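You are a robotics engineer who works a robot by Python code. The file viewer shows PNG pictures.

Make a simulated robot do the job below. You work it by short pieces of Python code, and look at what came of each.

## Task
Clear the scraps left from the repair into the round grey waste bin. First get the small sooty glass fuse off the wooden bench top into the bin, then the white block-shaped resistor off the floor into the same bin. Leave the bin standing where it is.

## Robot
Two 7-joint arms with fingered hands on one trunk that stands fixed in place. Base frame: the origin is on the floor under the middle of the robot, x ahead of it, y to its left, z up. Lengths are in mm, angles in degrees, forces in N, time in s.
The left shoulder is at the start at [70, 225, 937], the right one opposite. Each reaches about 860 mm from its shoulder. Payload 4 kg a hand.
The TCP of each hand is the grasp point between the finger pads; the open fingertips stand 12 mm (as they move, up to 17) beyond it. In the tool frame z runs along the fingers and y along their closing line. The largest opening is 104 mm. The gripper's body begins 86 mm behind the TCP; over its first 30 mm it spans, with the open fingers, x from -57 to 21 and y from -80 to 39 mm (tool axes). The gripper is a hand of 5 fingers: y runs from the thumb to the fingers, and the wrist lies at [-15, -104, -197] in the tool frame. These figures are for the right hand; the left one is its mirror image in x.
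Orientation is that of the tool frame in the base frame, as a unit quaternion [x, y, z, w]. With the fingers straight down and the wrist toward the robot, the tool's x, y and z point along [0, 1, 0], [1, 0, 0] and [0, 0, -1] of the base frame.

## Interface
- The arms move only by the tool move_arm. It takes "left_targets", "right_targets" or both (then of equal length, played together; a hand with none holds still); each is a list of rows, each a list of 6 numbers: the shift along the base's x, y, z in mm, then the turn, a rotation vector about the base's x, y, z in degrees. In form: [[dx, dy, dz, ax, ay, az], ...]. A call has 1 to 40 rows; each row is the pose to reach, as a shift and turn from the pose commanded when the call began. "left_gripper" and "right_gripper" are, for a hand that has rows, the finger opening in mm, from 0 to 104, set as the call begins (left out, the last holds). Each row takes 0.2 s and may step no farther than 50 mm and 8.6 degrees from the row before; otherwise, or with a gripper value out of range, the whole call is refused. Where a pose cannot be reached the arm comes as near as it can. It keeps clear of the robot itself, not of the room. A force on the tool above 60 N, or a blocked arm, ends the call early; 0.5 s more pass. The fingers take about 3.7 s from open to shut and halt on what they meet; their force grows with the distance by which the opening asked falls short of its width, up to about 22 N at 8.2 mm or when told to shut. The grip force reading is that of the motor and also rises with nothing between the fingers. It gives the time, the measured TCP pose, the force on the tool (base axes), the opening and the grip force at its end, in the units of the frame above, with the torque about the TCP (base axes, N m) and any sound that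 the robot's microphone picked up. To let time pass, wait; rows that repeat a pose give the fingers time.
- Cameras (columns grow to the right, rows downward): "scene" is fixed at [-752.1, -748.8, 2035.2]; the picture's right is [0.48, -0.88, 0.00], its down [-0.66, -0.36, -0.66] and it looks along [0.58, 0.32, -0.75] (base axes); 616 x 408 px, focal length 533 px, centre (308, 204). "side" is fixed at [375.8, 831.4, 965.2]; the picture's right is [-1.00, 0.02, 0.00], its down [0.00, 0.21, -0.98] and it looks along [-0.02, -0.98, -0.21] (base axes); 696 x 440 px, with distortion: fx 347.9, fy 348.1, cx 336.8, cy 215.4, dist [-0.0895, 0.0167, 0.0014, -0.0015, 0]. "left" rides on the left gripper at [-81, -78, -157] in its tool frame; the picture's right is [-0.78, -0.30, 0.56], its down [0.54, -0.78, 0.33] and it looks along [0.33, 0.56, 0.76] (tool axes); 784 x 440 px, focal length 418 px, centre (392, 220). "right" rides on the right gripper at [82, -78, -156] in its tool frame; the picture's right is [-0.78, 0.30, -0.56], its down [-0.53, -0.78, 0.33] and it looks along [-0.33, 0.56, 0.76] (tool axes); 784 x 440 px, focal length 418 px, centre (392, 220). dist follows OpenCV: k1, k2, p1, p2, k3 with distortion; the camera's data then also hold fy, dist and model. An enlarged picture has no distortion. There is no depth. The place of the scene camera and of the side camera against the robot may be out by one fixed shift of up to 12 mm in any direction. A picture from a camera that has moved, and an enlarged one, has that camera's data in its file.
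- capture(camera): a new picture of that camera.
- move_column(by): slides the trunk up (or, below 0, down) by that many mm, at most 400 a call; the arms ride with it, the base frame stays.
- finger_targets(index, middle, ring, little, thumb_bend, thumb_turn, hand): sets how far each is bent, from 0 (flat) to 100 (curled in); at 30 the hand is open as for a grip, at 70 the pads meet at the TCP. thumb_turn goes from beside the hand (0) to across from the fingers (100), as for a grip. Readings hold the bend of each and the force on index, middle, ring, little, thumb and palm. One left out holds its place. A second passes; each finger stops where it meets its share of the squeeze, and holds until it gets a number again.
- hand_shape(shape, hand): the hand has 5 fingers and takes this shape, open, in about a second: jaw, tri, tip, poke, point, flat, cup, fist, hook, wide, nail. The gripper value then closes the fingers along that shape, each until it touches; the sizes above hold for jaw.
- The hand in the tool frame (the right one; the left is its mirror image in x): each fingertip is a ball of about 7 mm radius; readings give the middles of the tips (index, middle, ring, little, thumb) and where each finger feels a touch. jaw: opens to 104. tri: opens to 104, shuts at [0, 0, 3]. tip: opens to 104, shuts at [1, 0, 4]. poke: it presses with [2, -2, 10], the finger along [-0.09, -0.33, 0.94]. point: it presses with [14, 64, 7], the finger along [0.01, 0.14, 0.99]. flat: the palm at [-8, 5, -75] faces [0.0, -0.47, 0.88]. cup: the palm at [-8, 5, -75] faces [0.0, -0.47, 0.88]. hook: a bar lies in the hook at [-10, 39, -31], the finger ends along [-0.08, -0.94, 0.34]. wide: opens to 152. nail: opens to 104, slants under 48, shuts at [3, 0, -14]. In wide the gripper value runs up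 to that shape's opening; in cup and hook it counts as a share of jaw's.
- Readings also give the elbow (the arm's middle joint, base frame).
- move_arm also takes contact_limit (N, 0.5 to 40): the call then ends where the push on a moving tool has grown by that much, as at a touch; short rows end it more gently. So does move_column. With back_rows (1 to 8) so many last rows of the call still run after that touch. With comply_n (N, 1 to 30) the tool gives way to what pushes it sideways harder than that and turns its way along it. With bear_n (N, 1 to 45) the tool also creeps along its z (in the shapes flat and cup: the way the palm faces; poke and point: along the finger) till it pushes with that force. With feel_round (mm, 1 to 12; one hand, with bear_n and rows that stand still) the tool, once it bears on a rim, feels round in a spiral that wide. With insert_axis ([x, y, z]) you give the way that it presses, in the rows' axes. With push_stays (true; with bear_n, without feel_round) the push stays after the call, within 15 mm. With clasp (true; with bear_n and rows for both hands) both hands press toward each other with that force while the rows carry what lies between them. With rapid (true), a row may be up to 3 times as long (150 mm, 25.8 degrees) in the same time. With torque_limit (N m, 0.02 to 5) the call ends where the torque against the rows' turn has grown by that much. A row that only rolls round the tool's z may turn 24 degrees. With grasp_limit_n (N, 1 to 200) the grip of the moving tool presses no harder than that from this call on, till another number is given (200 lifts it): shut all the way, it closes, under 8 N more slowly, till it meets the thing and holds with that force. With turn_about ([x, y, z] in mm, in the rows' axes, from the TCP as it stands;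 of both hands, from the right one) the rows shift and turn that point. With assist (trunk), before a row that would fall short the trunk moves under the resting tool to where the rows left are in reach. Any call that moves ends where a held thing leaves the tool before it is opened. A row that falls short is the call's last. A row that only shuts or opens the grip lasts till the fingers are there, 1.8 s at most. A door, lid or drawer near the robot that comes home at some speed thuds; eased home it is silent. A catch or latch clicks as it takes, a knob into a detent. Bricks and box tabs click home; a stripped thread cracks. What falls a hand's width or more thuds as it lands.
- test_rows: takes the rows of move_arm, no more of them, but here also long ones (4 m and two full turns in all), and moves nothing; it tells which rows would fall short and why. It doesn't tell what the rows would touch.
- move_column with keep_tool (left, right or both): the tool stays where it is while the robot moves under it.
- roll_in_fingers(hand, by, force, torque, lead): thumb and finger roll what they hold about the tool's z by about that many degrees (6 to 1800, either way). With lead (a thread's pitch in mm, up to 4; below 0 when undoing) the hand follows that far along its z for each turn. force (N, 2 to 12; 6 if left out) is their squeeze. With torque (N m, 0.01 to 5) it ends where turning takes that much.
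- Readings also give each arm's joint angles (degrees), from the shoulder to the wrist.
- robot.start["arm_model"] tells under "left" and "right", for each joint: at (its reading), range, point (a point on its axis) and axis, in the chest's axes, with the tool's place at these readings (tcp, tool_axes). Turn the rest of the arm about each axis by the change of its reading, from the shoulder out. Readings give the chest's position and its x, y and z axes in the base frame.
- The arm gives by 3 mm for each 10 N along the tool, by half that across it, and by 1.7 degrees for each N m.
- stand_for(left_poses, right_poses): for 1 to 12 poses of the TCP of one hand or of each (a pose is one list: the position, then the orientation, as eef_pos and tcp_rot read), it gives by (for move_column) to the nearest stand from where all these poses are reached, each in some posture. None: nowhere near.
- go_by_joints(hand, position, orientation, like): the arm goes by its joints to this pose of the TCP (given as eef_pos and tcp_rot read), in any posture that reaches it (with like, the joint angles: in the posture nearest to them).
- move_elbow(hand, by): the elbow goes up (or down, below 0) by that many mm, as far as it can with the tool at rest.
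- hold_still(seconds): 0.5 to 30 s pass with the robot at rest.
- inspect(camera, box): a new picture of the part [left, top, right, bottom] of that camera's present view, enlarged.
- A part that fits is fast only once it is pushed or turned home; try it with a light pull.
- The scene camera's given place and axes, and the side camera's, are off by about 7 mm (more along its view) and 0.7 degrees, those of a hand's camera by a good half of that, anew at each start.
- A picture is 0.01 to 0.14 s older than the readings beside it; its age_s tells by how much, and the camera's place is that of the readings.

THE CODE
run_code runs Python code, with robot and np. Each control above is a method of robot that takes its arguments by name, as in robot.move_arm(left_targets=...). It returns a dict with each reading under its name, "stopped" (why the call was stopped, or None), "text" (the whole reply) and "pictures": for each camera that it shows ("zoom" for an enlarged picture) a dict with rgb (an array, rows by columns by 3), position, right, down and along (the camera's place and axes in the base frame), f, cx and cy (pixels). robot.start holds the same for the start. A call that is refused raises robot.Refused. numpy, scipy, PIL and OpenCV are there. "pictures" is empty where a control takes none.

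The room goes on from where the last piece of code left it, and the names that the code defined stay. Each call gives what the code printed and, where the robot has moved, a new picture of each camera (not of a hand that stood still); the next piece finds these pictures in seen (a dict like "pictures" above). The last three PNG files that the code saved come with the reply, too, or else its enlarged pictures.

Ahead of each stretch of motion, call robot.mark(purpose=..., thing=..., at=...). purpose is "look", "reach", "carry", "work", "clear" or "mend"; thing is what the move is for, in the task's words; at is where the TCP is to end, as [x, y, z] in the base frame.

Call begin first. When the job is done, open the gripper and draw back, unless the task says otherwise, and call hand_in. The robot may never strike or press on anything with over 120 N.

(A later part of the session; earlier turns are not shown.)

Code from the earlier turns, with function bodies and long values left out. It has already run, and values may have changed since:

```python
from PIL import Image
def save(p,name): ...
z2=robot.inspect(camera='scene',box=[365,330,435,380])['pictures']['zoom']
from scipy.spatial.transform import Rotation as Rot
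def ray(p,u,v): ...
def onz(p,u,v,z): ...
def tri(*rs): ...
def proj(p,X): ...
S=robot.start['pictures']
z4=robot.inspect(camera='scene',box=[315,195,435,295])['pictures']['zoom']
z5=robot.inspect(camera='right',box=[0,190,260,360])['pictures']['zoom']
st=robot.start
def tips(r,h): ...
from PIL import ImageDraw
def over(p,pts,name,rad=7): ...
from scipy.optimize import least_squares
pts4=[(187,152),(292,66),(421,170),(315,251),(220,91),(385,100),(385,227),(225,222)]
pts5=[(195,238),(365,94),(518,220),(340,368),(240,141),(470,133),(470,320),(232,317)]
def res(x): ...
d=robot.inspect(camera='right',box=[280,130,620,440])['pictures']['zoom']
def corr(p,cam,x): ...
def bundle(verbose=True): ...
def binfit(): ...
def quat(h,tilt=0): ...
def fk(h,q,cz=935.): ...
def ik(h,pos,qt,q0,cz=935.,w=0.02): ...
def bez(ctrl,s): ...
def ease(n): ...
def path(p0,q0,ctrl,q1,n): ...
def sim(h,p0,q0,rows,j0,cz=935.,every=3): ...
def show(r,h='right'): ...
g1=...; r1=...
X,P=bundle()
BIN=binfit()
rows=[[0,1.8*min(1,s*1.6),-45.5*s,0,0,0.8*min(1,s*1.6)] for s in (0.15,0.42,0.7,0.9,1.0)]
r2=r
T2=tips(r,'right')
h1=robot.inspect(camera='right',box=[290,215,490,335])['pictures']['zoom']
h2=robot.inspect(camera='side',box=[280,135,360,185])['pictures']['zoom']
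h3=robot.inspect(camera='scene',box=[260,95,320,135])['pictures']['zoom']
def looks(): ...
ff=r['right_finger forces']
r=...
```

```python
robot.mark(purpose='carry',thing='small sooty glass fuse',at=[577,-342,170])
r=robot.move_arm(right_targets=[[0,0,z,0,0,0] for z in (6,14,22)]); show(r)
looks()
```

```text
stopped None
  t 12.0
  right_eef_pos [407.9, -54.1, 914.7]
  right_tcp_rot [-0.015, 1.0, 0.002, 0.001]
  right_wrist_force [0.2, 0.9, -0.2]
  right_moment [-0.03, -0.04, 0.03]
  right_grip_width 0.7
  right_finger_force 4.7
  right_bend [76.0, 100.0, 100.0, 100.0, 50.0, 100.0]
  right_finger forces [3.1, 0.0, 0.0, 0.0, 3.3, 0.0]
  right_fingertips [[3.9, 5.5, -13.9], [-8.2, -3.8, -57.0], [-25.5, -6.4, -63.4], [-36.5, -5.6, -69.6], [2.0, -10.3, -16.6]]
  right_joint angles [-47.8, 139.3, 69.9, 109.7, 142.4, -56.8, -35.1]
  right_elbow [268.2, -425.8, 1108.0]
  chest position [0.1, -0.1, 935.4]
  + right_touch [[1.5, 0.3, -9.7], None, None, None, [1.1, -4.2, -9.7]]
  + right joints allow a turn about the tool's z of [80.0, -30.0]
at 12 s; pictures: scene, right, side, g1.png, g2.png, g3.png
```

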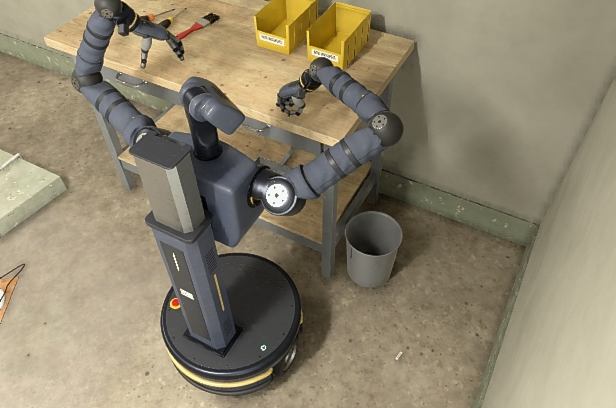

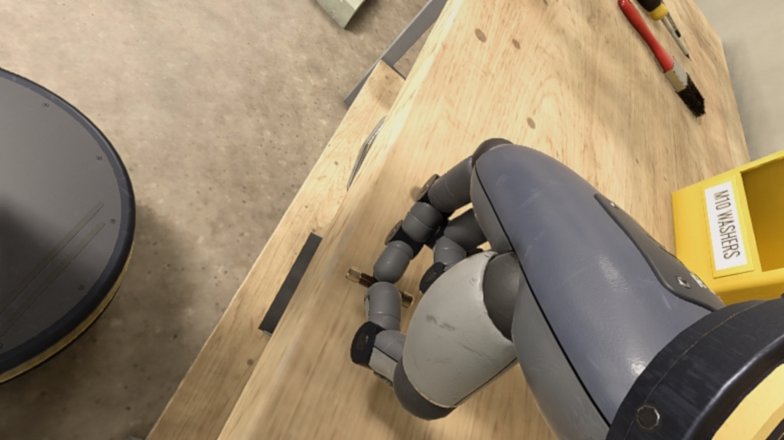

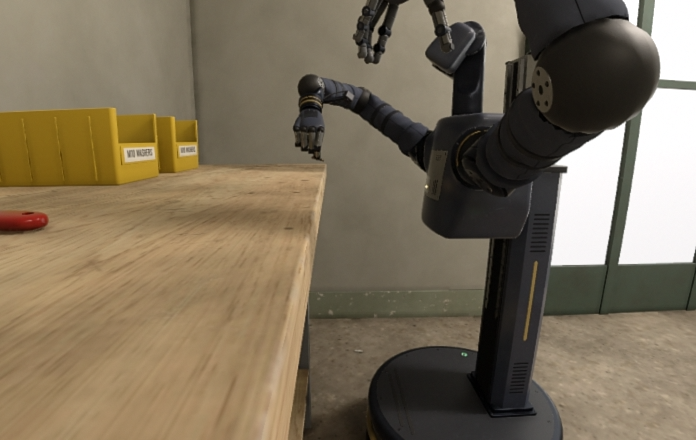

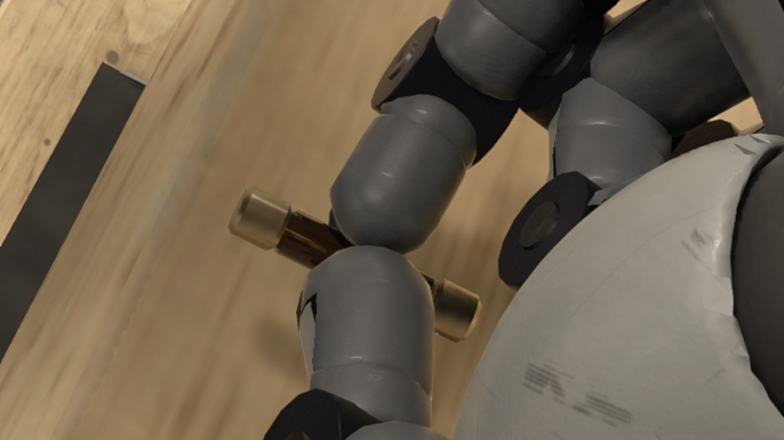

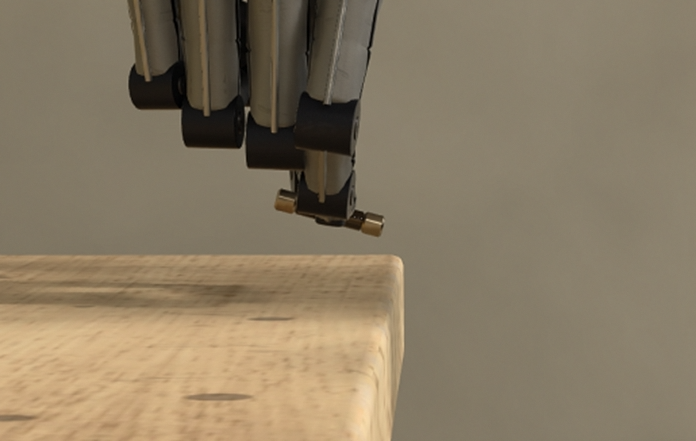

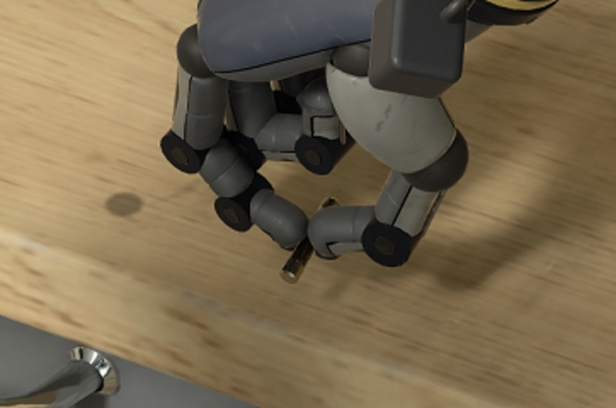

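```python
p0=np.array([408.4,-52.5,915]);q0=quat(91.8)
for h in (55,40,25):
    rows=path(p0,q0,[[415,-70,1010],[560,-480,1080],[577,-400,780],[577,-322,570]],quat(h),32)
    sim('right',p0,q0,rows,r['right_joint angles'],every=4 if h==40 else 40); print(h,robot.test_rows(right_targets=rows)['text'])
print(np.array(rows)[:,:3]+p0)
lf=r1
print(fk('left',r['left_joint angles'])[2],tips(r,'left'))
sc=corr(S['scene'],'scene',X); print(onz(sc,415,41,900))
```

```text
max step 31.2 1.6
0 [-47. 140.  70. 109. 143. -58. -35.] 0.0 el [ 268. -425. 1108.] wr [ 426. -158. 1116.] tcp [409. -53. 919.]
31 [-66. 136.  22.  88. 164. -17. -75.] 20.4 el [ 298. -450. 1017.] wr [ 507. -389.  795.] tcp [ 564. -321.  589.]
55 right hand would fall short: row 28, 29, 30, 31, 32 (row 28: joint 1, 5 at its end (1 is at the shoulder); short by 13.0 mm and 0.0 degrees; another posture of the arm reaches the last pose; with assist the robot looks for a place from which the rows are in reach)
right fingertips at the last pose, as now bent (base frame): [[576.0, -315.0, 583.0], [581.0, -329.0, 626.0], [593.0, -341.0, 633.0], [603.0, -348.0, 638.0], [568.0, -328.0, 585.0]]
max step 31.2 2.2
0 [-47. 139.  70. 109. 143. -58. -35.] 0.0 el [ 268. -425. 1109.] wr [ 426. -158. 1116.] tcp [409. -53. 919.]
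4 [-44. 137.  70. 106. 144. -61. -33.] 0.0 el [ 252. -435. 1113.] wr [ 426. -180. 1144.] tcp [416. -75. 946.]
8 [-41. 131.  68. 100. 143. -70. -34.] 0.0 el [ 226. -463. 1103.] wr [ 440. -250. 1175.] tcp [ 443. -144.  978.]
12 [-41. 124.  65.  89. 140. -79. -40.] 0.0 el [ 207. -489. 1078.] wr [ 468. -353. 1177.] tcp [ 486. -249.  980.]
16 [-47. 119.  61.  81. 135. -77. -47.] 0.0 el [ 203. -506. 1048.] wr [ 497. -439. 1123.] tcp [ 530. -339.  926.]
20 [-56. 115.  56.  81. 131. -64. -49.] 0.0 el [ 205. -516. 1013.] wr [ 513. -469. 1018.] tcp [ 560. -375.  821.]
24 [-66. 117.  49.  85. 131. -43. -48.] 0.0 el [ 224. -512.  990.] wr [ 514. -450.  897.] tcp [ 574. -362.  699.]
28 [-66. 131.  25.  86. 164. -19. -67.] 1.1 el [ 281. -468. 1009.] wr [ 508. -415.  805.] tcp [ 576. -335.  607.]
31 [-66. 137.  20.  91. 164.  -8. -61.] 12.4 el [ 301. -447. 1017.] wr [ 496. -383.  785.] tcp [ 569. -321.  582.]
40 right hand would fall short: row 30, 31, 32 (row 30: joint 1, 5 at its end (1 is at the shoulder); short by 18.0 mm and 1.0 degrees; another posture of the arm reaches the last pose; with assist the robot looks for a place from which the rows are in reach)
right fingertips at the last pose, as now bent (base frame): [[578.0, -315.0, 583.0], [579.0, -330.0, 626.0], [588.0, -345.0, 633.0], [595.0, -354.0, 638.0], [566.0, -326.0, 585.0]]
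max step 31.2 2.9
0 [-47. 139.  70. 109. 143. -58. -35.] 0.0 el [ 268. -425. 1109.] wr [ 426. -158. 1116.] tcp [409. -53. 919.]
31 [-66. 143.  12.  91.  94.   6.  28.] 0.2 el [ 320. -421. 1025.] wr [ 488. -379.  767.] tcp [ 577. -322.  570.]
25 right hand would fall short: row 32 (row 32: joint 1, 5 at its end (1 is at the shoulder); short by 11.0 mm and 1.0 degrees; another posture of the arm reaches the last pose; with assist the robot looks for a place from which the rows are in reach)
right fingertips at the last pose, as now bent (base frame): [[580.0, -316.0, 583.0], [577.0, -330.0, 626.0], [581.0, -347.0, 633.0], [586.0, -358.0, 638.0], [566.0, -323.0, 585.0]]
[[ 408.74  -53.43  918.77]
 [ 409.5   -55.5   924.03]
 [ 410.89  -59.33  930.59]
 [ 413.16  -65.55  938.18]
 [ 416.49  -74.68  946.47]
 [ 421.06  -87.09  955.08]
 [ 426.94 -102.92  963.52]
 [ 434.17 -122.07  971.27]
 [ 442.66 -144.21  977.76]
 [ 452.28 -168.79  982.4 ]
 [ 462.82 -195.08  984.64]
 [ 474.02 -222.21  983.96]
 [ 485.6  -249.25  979.93]
 [ 497.25 -275.27  972.24]
 [ 508.67 -299.41  960.71]
 [ 519.59 -320.91  945.31]
 [ 529.76 -339.18  926.19]
 [ 539.01 -353.83  903.64]
 [ 547.2  -364.67  878.11]
 [ 554.24 -371.71  850.18]
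 [ 560.14 -375.17  820.51]
 [ 564.93 -375.44  789.83]
 [ 568.69 -373.01  758.93]
 [ 571.52 -368.47  728.54]
 [ 573.58 -362.44  699.37]
 [ 575.   -355.55  672.06]
 [ 575.92 -348.36  647.14]
 [ 576.48 -341.37  625.04]
 [ 576.79 -334.98  606.08]
 [ 576.93 -329.48  590.49]
 [ 576.99 -325.11  578.42]
 [ 577.   -322.    570.  ]]
[[  69.9   155.2   935.  ]
 [  69.9   225.2   935.  ]
 [  91.19  319.63  955.77]
 [ 144.93  534.81 1023.19]
 [ 162.67  498.07 1115.86]
 [ 189.02  384.8  1291.62]
 [ 214.43  363.41 1247.8 ]] [[ 301.36  264.27 1093.66]
 [ 313.38  277.42 1093.17]
 [ 324.92  290.19 1097.17]
 [ 332.16  302.9  1116.26]
 [ 215.15  344.67 1094.83]]
[1027.34 -252.15  900.  ]
at 12 s; pictures: scene, side
```

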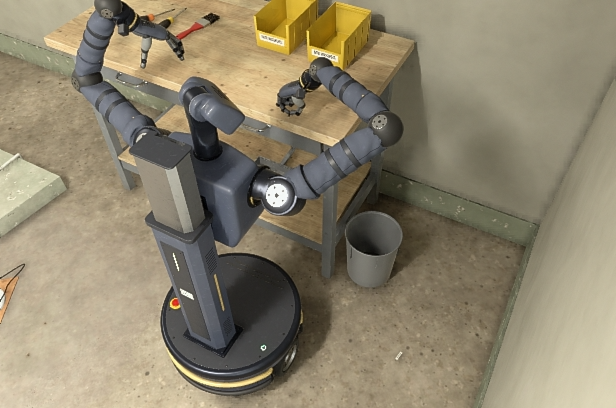

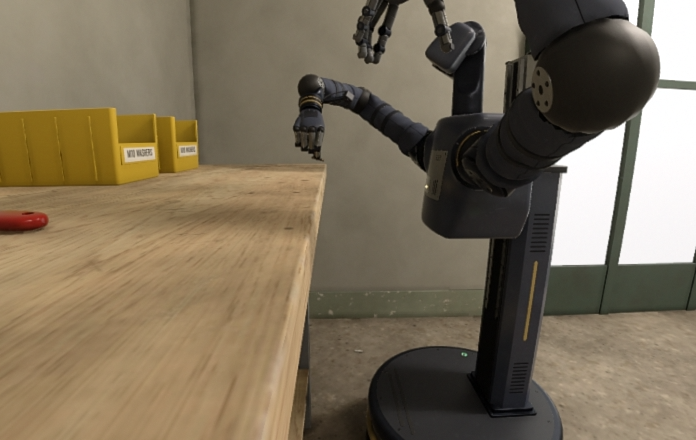

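```python
import io,contextlib
jr=r['right_joint angles']
for h in (20,40,60,78):
  for tl in (0,20,35):
    with contextlib.redirect_stdout(io.StringIO()):
        rows=path(p0,q0,[[415,-70,1010],[560,-480,1080],[577,-400,780],[577,-328,570]],quat(h,tl),30)
        j=sim('right',p0,q0,rows,jr,every=40)
    p,_,pts=fk('right',j)
    print(h,tl,j.round(0),'el',pts[3].round(0),'wr',pts[5].round(0),p.round(0),robot.test_rows(right_targets=rows)['text'].split('\n')[0][:130])
```

```text
20 0 [-66. 141.  14.  93. -34.  -4. 157.] el [ 314. -430. 1023.] wr [ 484. -377.  768.] [ 577. -328.  570.] every row is in reach
20 20 [-66. 147.  16.  84. 133. -19.  -4.] el [ 333. -400. 1032.] wr [ 534. -355.  799.] [ 569. -330.  579.] right hand would fall short: row 29, 30 (row 29: joint 1, 2 at its end (1 is at the shoulder); short by 15.0 mm and 1.0 degrees; a
20 35 [-66. 147.  20.  82. 129. -32.  -0.] el [ 334. -399. 1032.] wr [ 550. -345.  815.] [ 555. -333.  592.] right hand would fall short: row 26, 27, 28, 29, 30 (row 26: joint 1, 2 at its end (1 is at the shoulder); short by 18.0 mm and 2.
40 0 [-66. 136.  20.  90. 164.  -9. -62.] el [ 298. -450. 1016.] wr [ 496. -389.  785.] [ 569. -327.  582.] right hand would fall short: row 28, 29, 30 (row 28: joint 1, 5 at its end (1 is at the shoulder); short by 18.0 mm and 1.0 degree
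40 20 [-66. 147.  16.  83. 151. -21. -40.] el [ 333. -400. 1031.] wr [ 538. -361.  801.] [ 567. -330.  582.] right hand would fall short: row 28, 29, 30 (row 28: joint 1, 2 at its end (1 is at the shoulder); short by 10.0 mm and 1.0 degree
40 35 [-66. 147.  21.  83. 129. -32. -20.] el [ 334. -398. 1032.] wr [ 549. -338.  816.] [ 555. -334.  593.] right hand would fall short: row 26, 27, 28, 29, 30 (row 26: joint 1, 2 at its end (1 is at the shoulder); short by 22.0 mm and 1.
60 0 [-66. 135.  22.  87. 164. -21. -79.] el [ 296. -452. 1016.] wr [ 510. -395.  798.] [ 562. -327.  591.] right hand would fall short: row 26, 27, 28, 29, 30 (row 26: joint 1, 5 at its end (1 is at the shoulder); short by 18.0 mm and 1.
60 20 [-66. 147.  16.  82. 160. -26. -68.] el [ 333. -400. 1031.] wr [ 542. -364.  804.] [ 564. -330.  584.] right hand would fall short: row 27, 28, 29, 30 (row 27: joint 1, 2 at its end (1 is at the shoulder); short by 4.0 mm and 0.0 deg
60 35 [-66. 147.  22.  84. 129. -32. -40.] el [ 334. -398. 1033.] wr [ 546. -331.  816.] [ 555. -335.  592.] right hand would fall short: row 26, 27, 28, 29, 30 (row 26: joint 1, 2 at its end (1 is at the shoulder); short by 21.0 mm and 1.
78 0 [-66. 137.  23.  84. 164. -30. -95.] el [ 301. -446. 1018.] wr [ 524. -395.  807.] [ 555. -326.  597.] right hand would fall short: row 24, 25, 26, 27, 28, 29, 30 (row 24: joint 1, 5 at its end (1 is at the shoulder); short by 6.0 mm
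78 20 [-66. 147.  16.  81. 162. -30. -88.] el [ 333. -400. 1032.] wr [ 545. -364.  807.] [ 561. -331.  587.] right hand would fall short: row 27, 28, 29, 30 (row 27: joint 1, 2 at its end (1 is at the shoulder); short by 17.0 mm and 0.0 de
78 35 [-66. 147.  22.  85. 129. -33. -58.] el [ 334. -398. 1033.] wr [ 543. -325.  815.] [ 556. -335.  592.] right hand would fall short: row 26, 27, 28, 29, 30 (row 26: joint 1, 2 at its end (1 is at the shoulder); short by 18.0 mm and 1.
at 12 s; pictures: scene, side
```

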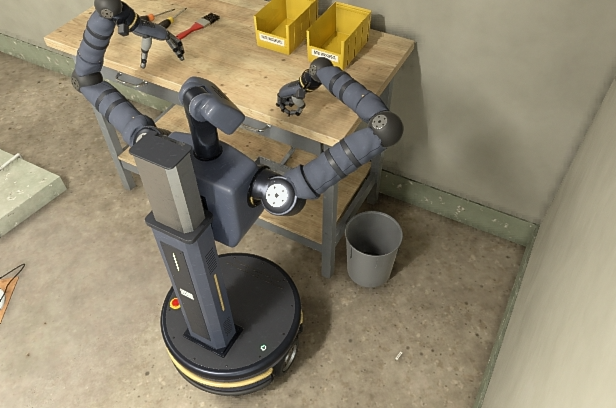

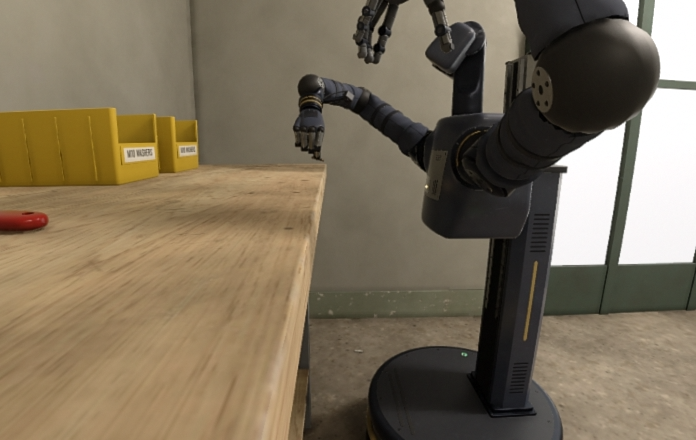

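```python
pB=[577,-330,608]
rows=path(p0,q0,[[415,-70,1010],[560,-490,1080],[577,-415,800],pB],quat(40),30)
j=sim('right',p0,q0,rows,jr,every=5)
# clearance of hand box and camera to the bench top
box=np.array([[x,y,z] for x in(-58,24) for y in(-80,50) for z in(-129,-60,0)]+[[82+a_,-78+b_,-156+c_] for a_ in(-25,25) for b_ in(-25,25) for c_ in(-25,25)])
def dbox(Pn,lo,hi): return np.linalg.norm(np.maximum(0,np.maximum(np.array(lo)-Pn,Pn-np.array(hi))),axis=1).min()
cl=[]
for rw in rows:
    Pn=(Rot.from_rotvec(np.radians(rw[3:]))*Rot.from_quat(q0)).apply(box)+p0+rw[:3]
    cl.append(round(dbox(Pn,[385,-252,855],[1030,1035,900])))
print(cl)
t=robot.test_rows(right_targets=rows)['text'];print(t)
if 'short' not in t and min(cl[6:])>45:
    r=robot.move_arm(right_targets=rows); show(r)
    k1=robot.inspect(camera='right',box=[290,215,490,335])['pictures']['zoom'];save(k1,'g1.png')
```

```text
max step 32.4 2.4
0 [-47. 139.  70. 109. 143. -58. -35.] 0.0 el [ 268. -425. 1109.] wr [ 426. -158. 1116.] tcp [409. -54. 919.]
5 [-43. 135.  70. 105. 144. -64. -33.] 0.0 el [ 243. -444. 1112.] wr [ 429. -199. 1156.] tcp [423. -94. 959.]
10 [-41. 125.  66.  92. 141. -77. -38.] 0.0 el [ 210. -483. 1086.] wr [ 459. -324. 1184.] tcp [ 471. -219.  987.]
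15 [-46. 119.  61.  78. 135. -79. -48.] 0.0 el [ 203. -505. 1049.] wr [ 497. -449. 1131.] tcp [ 530. -349.  934.]
20 [-58. 115.  56.  80. 131. -61. -49.] 0.0 el [ 207. -517. 1006.] wr [ 514. -478.  996.] tcp [ 567. -386.  799.]
25 [-66. 120.  41.  86. 134. -33. -46.] 0.0 el [ 238. -503.  994.] wr [ 511. -436.  861.] tcp [ 576. -353.  664.]
29 [-66. 131.  26.  87. 160. -17. -61.] 0.0 el [ 280. -469. 1009.] wr [ 507. -409.  805.] tcp [ 577. -330.  608.]
[19, 25, 32, 40, 49, 59, 68, 75, 82, 86, 87, 84, 78, 67, 57, 54, 59, 69, 77, 80, 80, 76, 71, 66, 69, 61, 58, 62, 67, 73]
every row is in reach
right fingertips at the last pose, as now bent (base frame): [[578.0, -323.0, 621.0], [579.0, -338.0, 664.0], [588.0, -353.0, 671.0], [595.0, -362.0, 676.0], [566.0, -334.0, 623.0]]
stopped None
  t 18.4
  right_eef_pos [575.3, -328.5, 606.2]
  right_tcp_rot [0.423, 0.906, -0.001, 0.0]
  right_wrist_force [0.3, -1.2, 0.5]
  right_moment [0.01, 0.01, 0.03]
  right_grip_width 0.2
  right_finger_force 4.9
  right_bend [76.0, 100.0, 100.0, 100.0, 50.0, 100.0]
  right_finger forces [4.2, 0.0, 0.1, 0.1, 4.4, 0.0]
  right_fingertips [[3.9, 4.5, -13.2], [-8.2, -3.8, -57.0], [-25.0, -5.3, -63.8], [-36.5, -5.6, -69.6], [2.9, -9.2, -14.8]]
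  right_joint angles [-66.4, 130.8, 25.6, 87.5, 159.4, -16.6, -60.9]
  right_elbow [282.4, -469.3, 1011.4]
  chest position [-0.1, -0.2, 935.0]
  + right_touch [[1.0, -0.5, -8.5], None, None, None, [1.1, -4.9, -10.3]]
  + right joints allow a turn about the tool's z of [20.0, 0.0]
at 18 s; pictures: scene, right, side, g1.png
```

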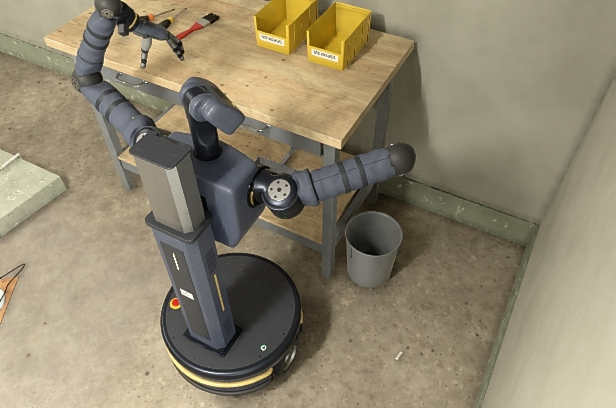

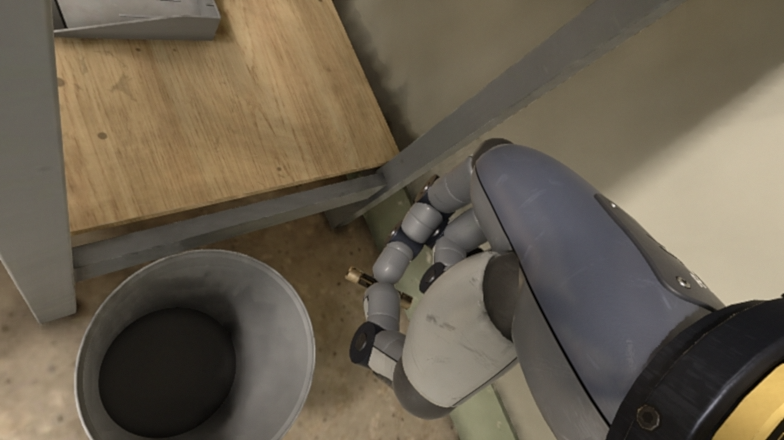

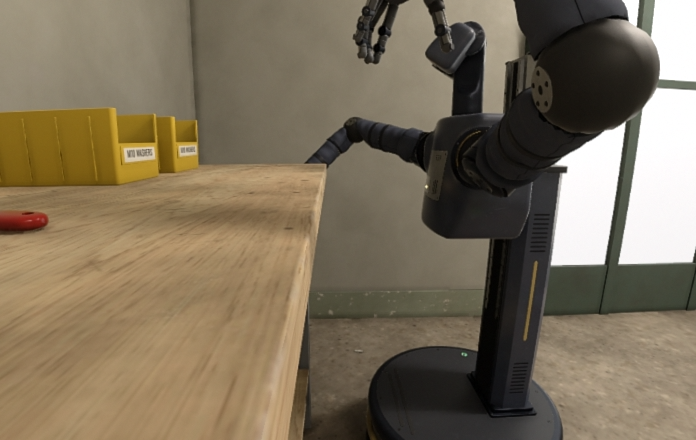

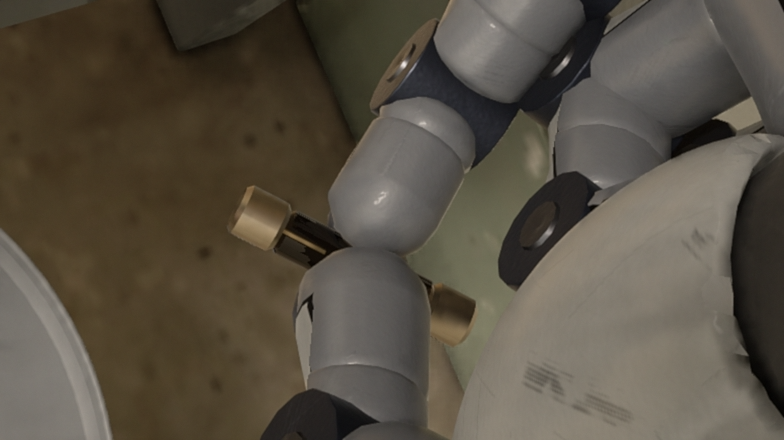

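```python
pk=seen['right']; q=corr(pk,'right',X)
im=Image.fromarray(pk['rgb'].astype(np.uint8)); dr=ImageDraw.Draw(im)
for t_ in np.radians(np.arange(0,360,8)):
    u,v=proj(q,[BIN[0]+BIN[3]*np.cos(t_),BIN[1]+BIN[3]*np.sin(t_),BIN[2]]); dr.ellipse([u-1,v-1,u+1,v+1],fill=(255,0,0))
for z in (264,5):
    u,v=proj(q,[575,-329,z]); dr.ellipse([u-3,v-3,u+3,v+3],fill=(0,255,0))
im.save('g1.png')
pts6=[(74,383),(205,249),(315,350),(284,436),(120,281),(285,278),(88,436)]
def res(x):
    rr_=[]
    for p,pts in ((corr(z4,'scene',X),pts4),(corr(z5,'right',X),pts5),(q,pts6)):
        for u,v in pts:
            Q=onz(p,u,v,x[2]); rr_.append(np.hypot(Q[0]-x[0],Q[1]-x[1])-x[3])
    return rr_
s=least_squares(res,BIN);print(s.x,s.fun);BIN=s.x
RL=Rot.from_quat(r['left_tcp_rot'])
print('left hand max x',(RL.apply([[x,y,z] for x in(-24,58) for y in(-68,74) for z in(-129,11)])+r['left_eef_pos'])[:,0].max())
save(robot.inspect(camera='side',box=[230,130,450,440])['pictures']['zoom'],'g2.png')
print(r['trunk travel left (down, up)'])
```

```text
[ 577.03 -334.09  265.06  119.62] [-0.01  0.45  0.43  0.77 -1.31 -3.04 -1.8   0.36 -0.43 -0.36  1.1   1.18 -0.41 -2.88 -0.62 -2.96 -0.18  0.86  1.74  2.14  2.28  2.32  0.34]
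left hand max x 354.7152505903857
[-432.0, 508.0]
at 18 s; pictures: g1.png, g2.png
```

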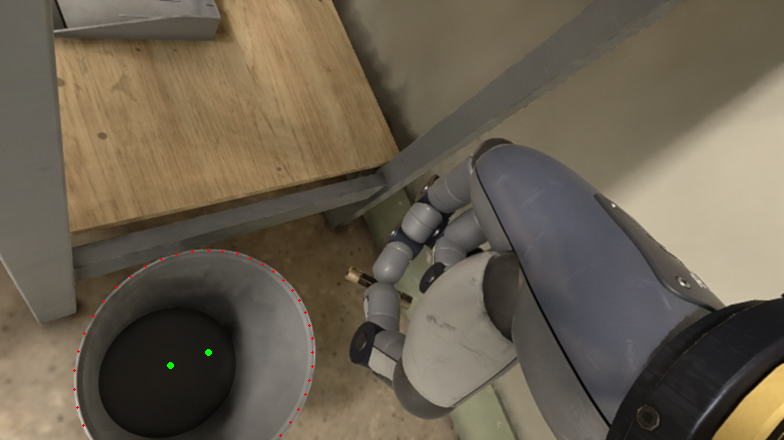

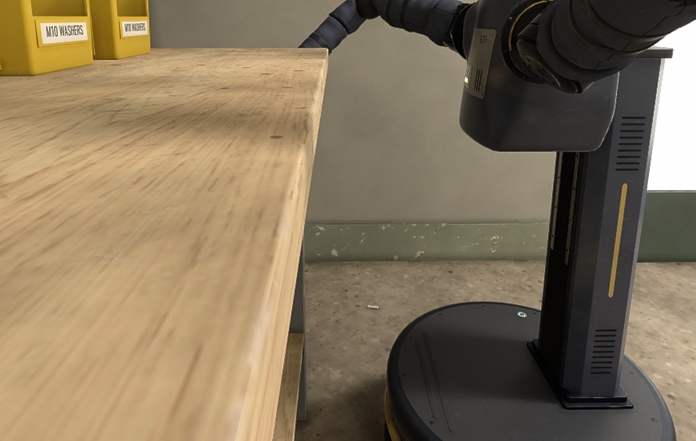

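```python
robot.mark(purpose='carry',thing='small sooty glass fuse',at=[577,-330,180])
r=robot.move_column(by=-400); show(r); print(r['left_eef_pos'],r['left_wrist_force'],r['trunk travel left (down, up)'])
save(robot.inspect(camera='scene',box=[305,175,445,295])['pictures']['zoom'],'g1.png')
save(robot.inspect(camera='side',box=[230,230,450,440])['pictures']['zoom'],'g2.png')
```

```text
stopped None
  t 23.6
  right_eef_pos [575.8, -327.8, 206.1]
  right_tcp_rot [0.423, 0.906, 0.0, 0.0]
  right_wrist_force [-0.2, -0.3, -0.8]
  right_moment [0.03, 0.01, 0.01]
  right_grip_width 0.2
  right_finger_force 4.8
  right_bend [76.0, 100.0, 100.0, 100.0, 50.0, 100.0]
  right_finger forces [4.4, 0.1, 0.0, 0.0, 4.3, 0.0]
  right_fingertips [[3.9, 4.5, -13.2], [-8.2, -3.8, -57.0], [-25.0, -5.3, -63.8], [-36.5, -5.6, -69.6], [2.9, -9.2, -14.8]]
  right_joint angles [-66.6, 130.9, 25.7, 87.3, 159.6, -16.6, -61.2]
  right_elbow [283.8, -469.1, 608.9]
  chest position [0.1, 0.5, 538.6]
  + right_touch [[0.9, -0.2, -9.3], None, None, None, [1.8, -4.5, -11.3]]
[259.8, 305.7, 698.0] [0.2, 0.1, 0.2] [-32.0, 908.0]
at 24 s; pictures: scene, right, left, side, g1.png, g2.png
```

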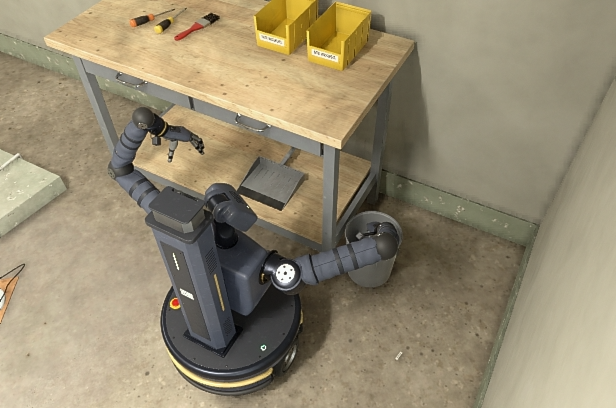

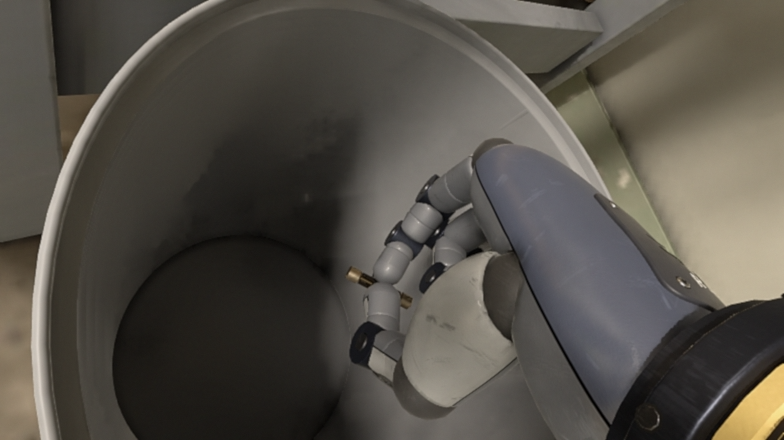

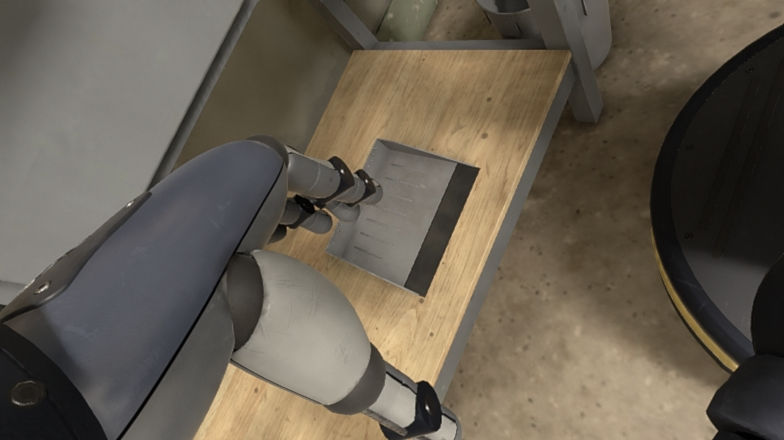

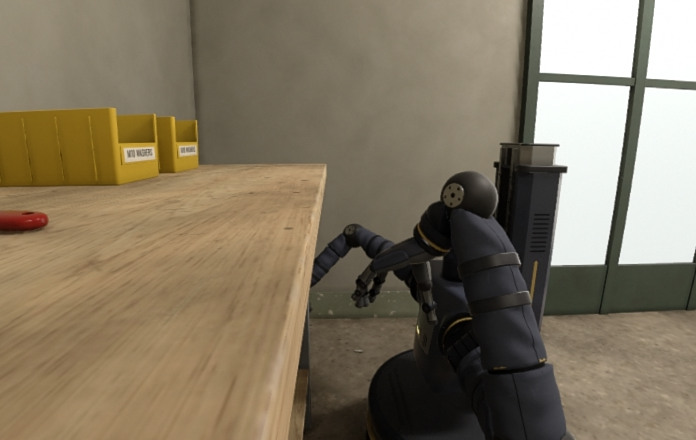

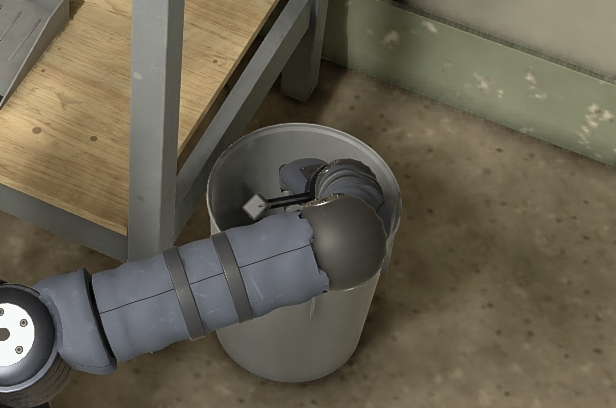

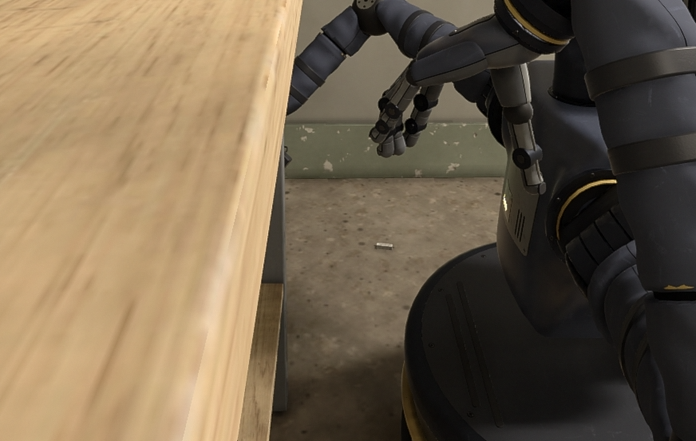

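```python
r=robot.move_column(by=-30)
print(r['stopped'],r['right_eef_pos'],r['right_wrist_force'])
robot.mark(purpose='clear',thing='small sooty glass fuse',at=[577,-330,178])
r=robot.move_arm(right_targets=[[0,0,0,0,0,0]],right_gripper=21); show(r)
m1=robot.inspect(camera='right',box=[60,220,400,440])['pictures']['zoom'];save(m1,'g1.png')
```

```text
None [575.5, -328.5, 175.9] [-0.4, 0.3, -0.5]
stopped None
  t 26.1
  right_eef_pos [575.5, -328.5, 175.7]
  right_tcp_rot [0.423, 0.906, 0.0, 0.0]
  right_wrist_force [0.2, 0.7, 0.4]
  right_moment [0.01, -0.02, 0.02]
  right_grip_width 21.5
  right_finger_force 0.0
  right_bend [72.0, 93.0, 96.0, 97.0, 50.0, 100.0]
  right_finger forces [0.0, 0.0, 0.0, 0.0, 0.1, 0.1]
  right_fingertips [[2.8, 17.9, -13.8], [-8.0, -3.5, -48.1], [-24.6, -7.0, -56.2], [-36.0, -9.1, -62.3], [3.6, -18.4, -14.4]]
  right_joint angles [-66.7, 130.8, 25.8, 87.3, 159.5, -16.6, -61.1]
  right_elbow [281.1, -465.4, 578.1]
  chest position [0.8, 0.7, 508.2]
  + left_mean force [0.08, 0.07, -0.02]
  + right_mean force [0.0, 0.17, -0.13]
  + right joints allow a turn about the tool's z of [20.0, 0.0]
  + heard thud
at 26 s; pictures: scene, right, left, side, g1.png
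```

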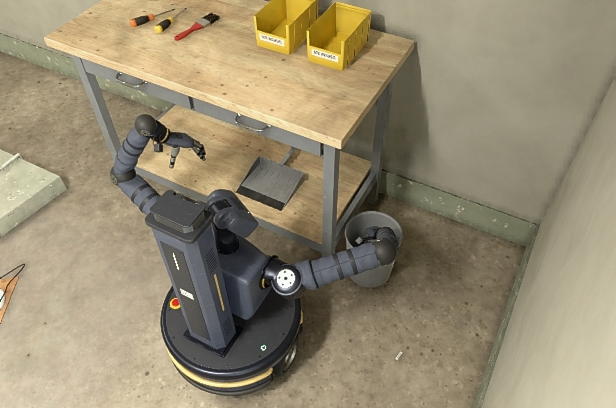

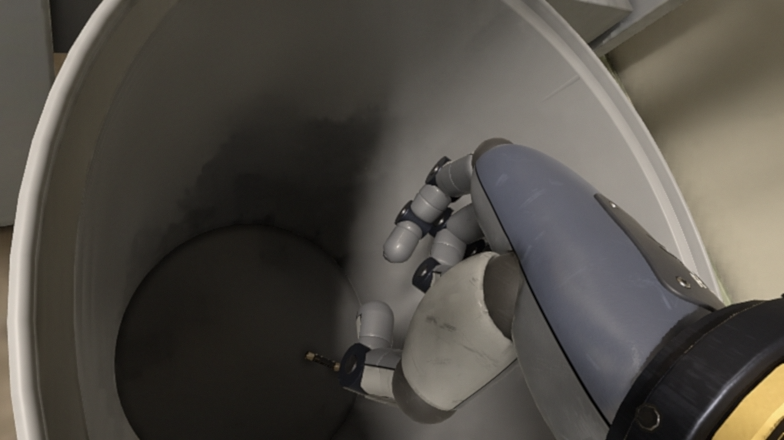

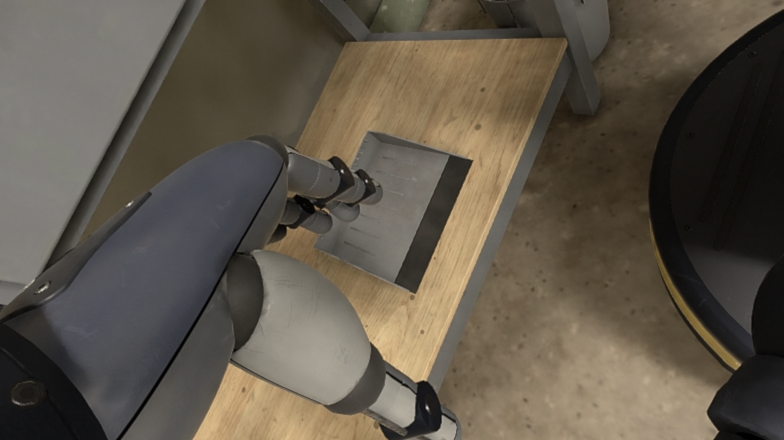

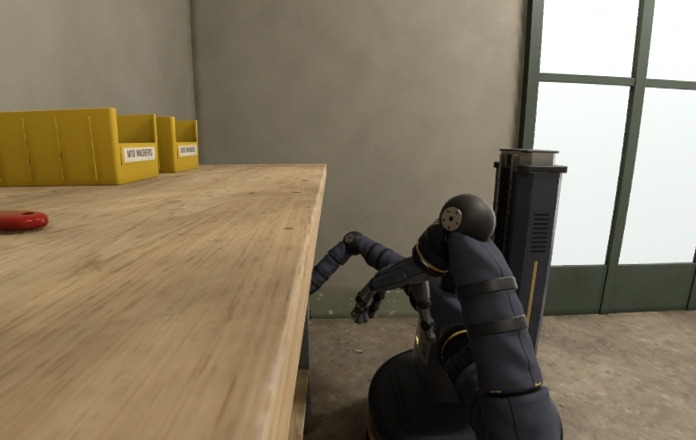

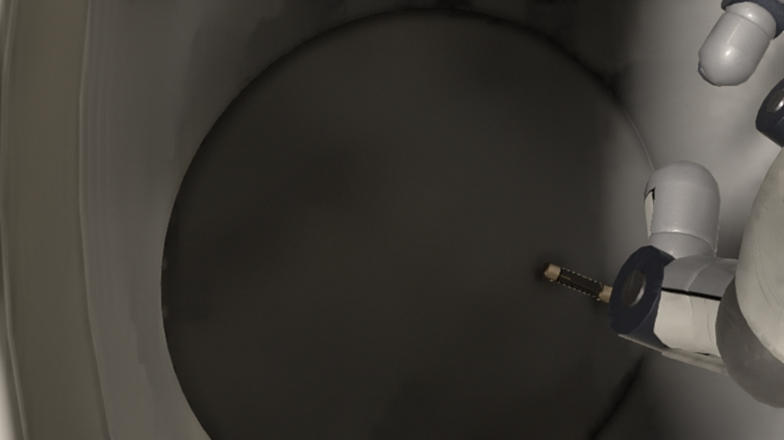

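```python
zz=corr(z2,'scene',X); e1,e2=onz(zz,280,235,9.5),onz(zz,321,182,9.5); print(e1,e2,np.degrees(np.arctan2(*(e2-e1)[[1,0]])),P['res'])
hb=np.array([[x,y,z] for x in(-58,-17,24) for y in(-68,-10,50) for z in np.linspace(-129,0,10)]+[[x,-80,z] for x in(-57,-18,21) for z in(-86,-100,-116)]+[[x,-110,-135] for x in(-45,-15,15)]+[[82+a_,-78+b_,-156+c_] for a_ in(-25,25) for b_ in(-25,25) for c_ in(-25,25)])
def binclear(p0,q0,rows):
    out=[]
    for rw in rows:
        Pn=(Rot.from_rotvec(np.radians(rw[3:]))*Rot.from_quat(q0)).apply(hb)+p0+np.array(rw[:3])
        rad=np.hypot(Pn[:,0]-BIN[0],Pn[:,1]-BIN[1]); zc=np.clip(Pn[:,2],0,BIN[2]); rw_=95+(118-95)*zc/BIN[2]
        out.append(round(np.hypot(rad-rw_,Pn[:,2]-zc).min()))
    return out
p0=np.array([577,-330,178.]);q0=quat(40)
pRes=[245.7,-613.7,42]
rows=path(p0,q0,[[577,-325,380],[560,-350,480],[250,-610,430],[246,-614,220],pRes],quat(78),28)
print(binclear(p0,q0,rows))
j=sim('right',p0,q0,rows,r['right_joint angles'],505,every=4)
t=robot.test_rows(right_targets=rows+[[rows[-1][0],rows[-1][1],rows[-1][2]-52]+rows[-1][3:]])['text'];print(t)
if 'short' not in t and min(binclear(p0,q0,rows))>=15:
    robot.mark(purpose='reach',thing='white block-shaped resistor',at=[245.7,-613.7,-6])
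    r=robot.move_arm(right_targets=rows); show(r); r3=r
    T3=tips(r,'right');print(T3[[0,4]])
    n1=robot.inspect(camera='right',box=[280,205,500,345])['pictures']['zoom']
    over(corr(n1,'right',X),list(T3[[0,4]])+[P['res']],'g1.png',1)
    n2=robot.inspect(camera='side',box=[310,310,410,370])['pictures']['zoom']
    over(corr(n2,'side',X),list(T3[[0,4]]),'g2.png',7)
    n3=robot.inspect(camera='scene',box=[365,320,440,370])['pictures']['zoom']
    over(corr(n3,'scene',X),list(T3[[0,4]]),'g3.png',7)
```

```text
[ 224.57 -609.38    9.5 ] [ 260.   -616.86    9.5 ] -11.92269908298663 [ 242.56 -613.08    9.64]
max step 41.8 1.9
[26, 28, 29, 30, 31, 42, 61, 81, 100, 117, 125, 130, 128, 127, 132, 143, 158, 176, 195, 212, 225, 233, 238, 242, 245, 247, 248, 249]
0 [-64. 131.  25.  88. 159. -18. -60.] 0.0 el [ 277. -469.  587.] wr [ 507. -409.  387.] tcp [ 577. -330.  190.]
4 [-49. 131.  19.  91. 158. -28. -58.] 0.0 el [ 249. -471.  635.] wr [ 508. -416.  472.] tcp [ 572. -333.  274.]
8 [-31. 125.  13.  92. 155. -44. -59.] 0.0 el [ 186. -491.  663.] wr [ 478. -456.  563.] tcp [ 534. -367.  365.]
12 [  1. 114. -11.  95. 149. -63. -69.] 0.0 el [  87. -527.  637.] wr [ 393. -547.  590.] tcp [ 437. -451.  393.]
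16 [  25.  116.  -50.   91.  155.  -70. -100.] 0.0 el [  26. -528.  629.] wr [ 293. -648.  525.] tcp [ 324. -547.  327.]
20 [  26.  107.  -71.   79.  157.  -70. -125.] 0.0 el [  41. -546.  577.] wr [ 241. -705.  399.] tcp [ 260. -602.  202.]
24 [  24.   92.  -77.   64.  158.  -68. -138.] 0.0 el [  78. -555.  497.] wr [ 236. -718.  285.] tcp [ 246. -613.   88.]
27 [  22.   84.  -78.   55.  157.  -69. -142.] 0.0 el [  94. -551.  457.] wr [ 239. -719.  239.] tcp [ 246. -614.   42.]
every row is in reach
right fingertips at the last pose, as now bent (base frame): [[245.0, -595.0, 1.0], [251.0, -617.0, 36.0], [267.0, -625.0, 44.0], [278.0, -629.0, 51.0], [237.0, -631.0, 3.0]]
stopped None
  t 32.2
  right_eef_pos [246.7, -611.4, 39.3]
  right_tcp_rot [0.104, 0.995, 0.0, 0.003]
  right_wrist_force [0.8, -0.7, 0.5]
  right_moment [-0.01, -0.03, 0.0]
  right_grip_width 21.4
  right_finger_force 0.1
  right_bend [72.0, 93.0, 95.0, 96.0, 50.0, 100.0]
  right_finger forces [0.1, 0.0, 0.0, 0.0, 0.0, 0.0]
  right_fingertips [[2.8, 17.9, -13.8], [-7.6, -3.7, -47.4], [-24.6, -7.0, -56.2], [-36.9, -8.7, -62.2], [3.6, -18.4, -14.4]]
  right_joint angles [-18.9, 57.7, 20.7, 55.2, 96.5, -92.3, -124.7]
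  right_elbow [33.0, -509.1, 340.4]
  chest position [0.7, 0.6, 507.9]
  + right joints allow a turn about the tool's z of [140.0, -70.0]
[[ 247.58 -593.3    53.09]
 [ 239.29 -628.65   53.67]]
g1.png [408.  141.7   6.8]
g1.png [324.1 364.1   7.6]
g1.png [214.8 312.1   6.1]
g2.png [331.8 250.5  10.5]
g2.png [339.9 219.8  10.3]
g3.png [256.9 223.8  14.3]
g3.png [318.6 269.1  14.4]
at 32 s; pictures: scene, right, side, g1.png, g2.png, g3.png
```

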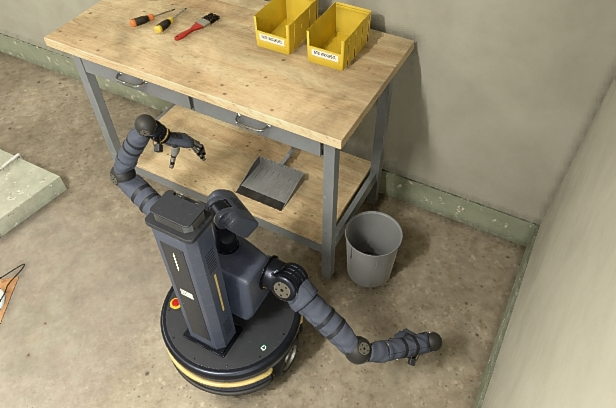

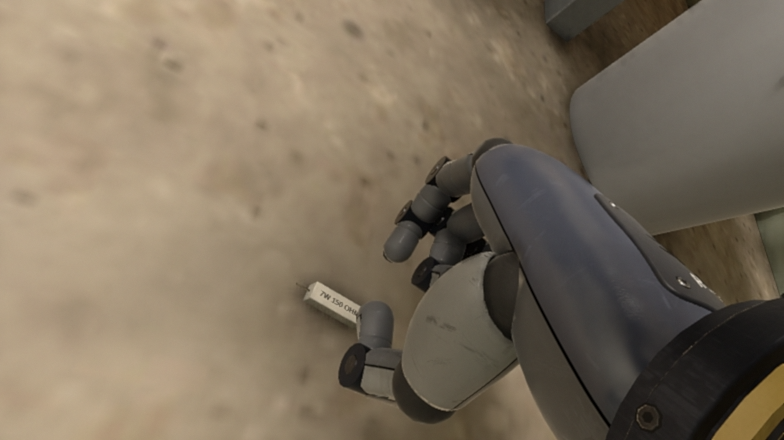

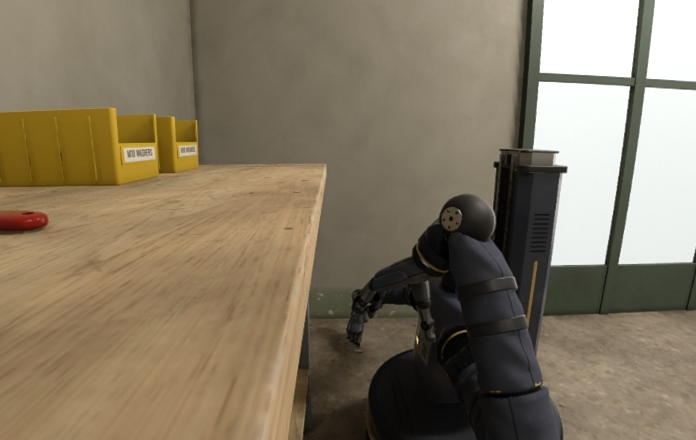

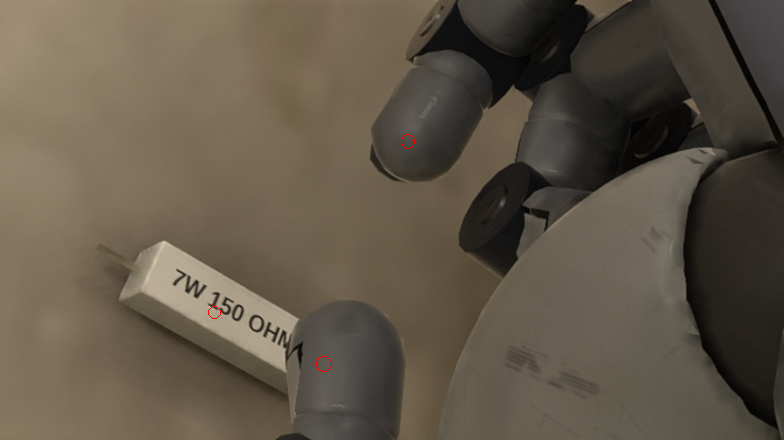

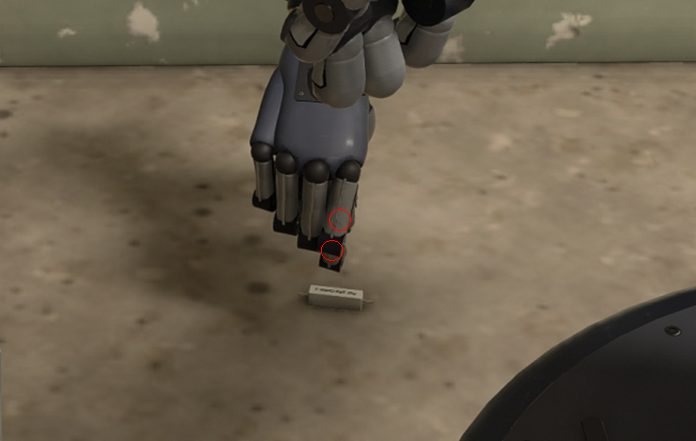

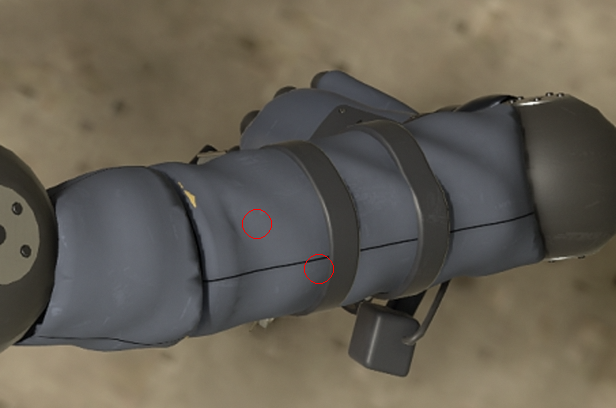

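```python
q=corr(n1,'right',X)
for zt in (9,10):
    A=onz(q,163,240,zt);B=onz(q,139,291,zt);A2=onz(q,297,318,zt);B2=onz(q,285,377,zt);C=onz(q,119,300,0)
    dirn=(A2-A+B2-B);dirn/=np.linalg.norm(dirn)
    cen=(A+B)/2+dirn*17.8
    print(A,B,C,'w',np.linalg.norm(A-B),'heading',np.degrees(np.arctan2(dirn[1],dirn[0])),'centre',cen)
print((T3[0]+T3[4])/2)
R3=Rot.from_quat(r3['right_tcp_rot'])
for pp,rr_ in ((n1,r3),(g1,r1),(h1,r2),(d,st)):
    Rr=Rot.from_quat(rr_['right_tcp_rot']);print(Rr.inv().apply(pp['position']-np.array(rr_['right_eef_pos'])),np.round(Rr.inv().apply(pp['along']),4).tolist())
print(onz(q,413,135,T3[0][2]),onz(q,343,360,T3[4][2]))
```

```text
[ 231.18 -604.06    9.  ] [ 229.17 -613.3     9.  ] [ 229.61 -613.02    0.  ] w 9.456745221404494 heading -12.241632621501708 centre [ 247.57 -612.45    9.  ]
[ 230.79 -604.41   10.  ] [ 228.78 -613.6    10.  ] [ 229.61 -613.02    0.  ] w 9.408040752370912 heading -12.24163262150163 centre [ 247.18 -612.78   10.  ]
[ 243.43 -610.97   53.38]
[  82.1   -78.47 -158.54] [-0.3329, 0.5562, 0.7614]
[  82.97  -78.57 -155.06] [-0.3358, 0.5572, 0.7595]
[  82.14  -76.95 -156.52] [-0.3332, 0.5566, 0.761]
[  82.9  -79.7 -156.5] [-0.3332, 0.5567, 0.7609]
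[ 248.25 -591.96   53.09] [ 242.   -627.38   53.67]
at 32 s; pictures: none, as the robot has not moved
```

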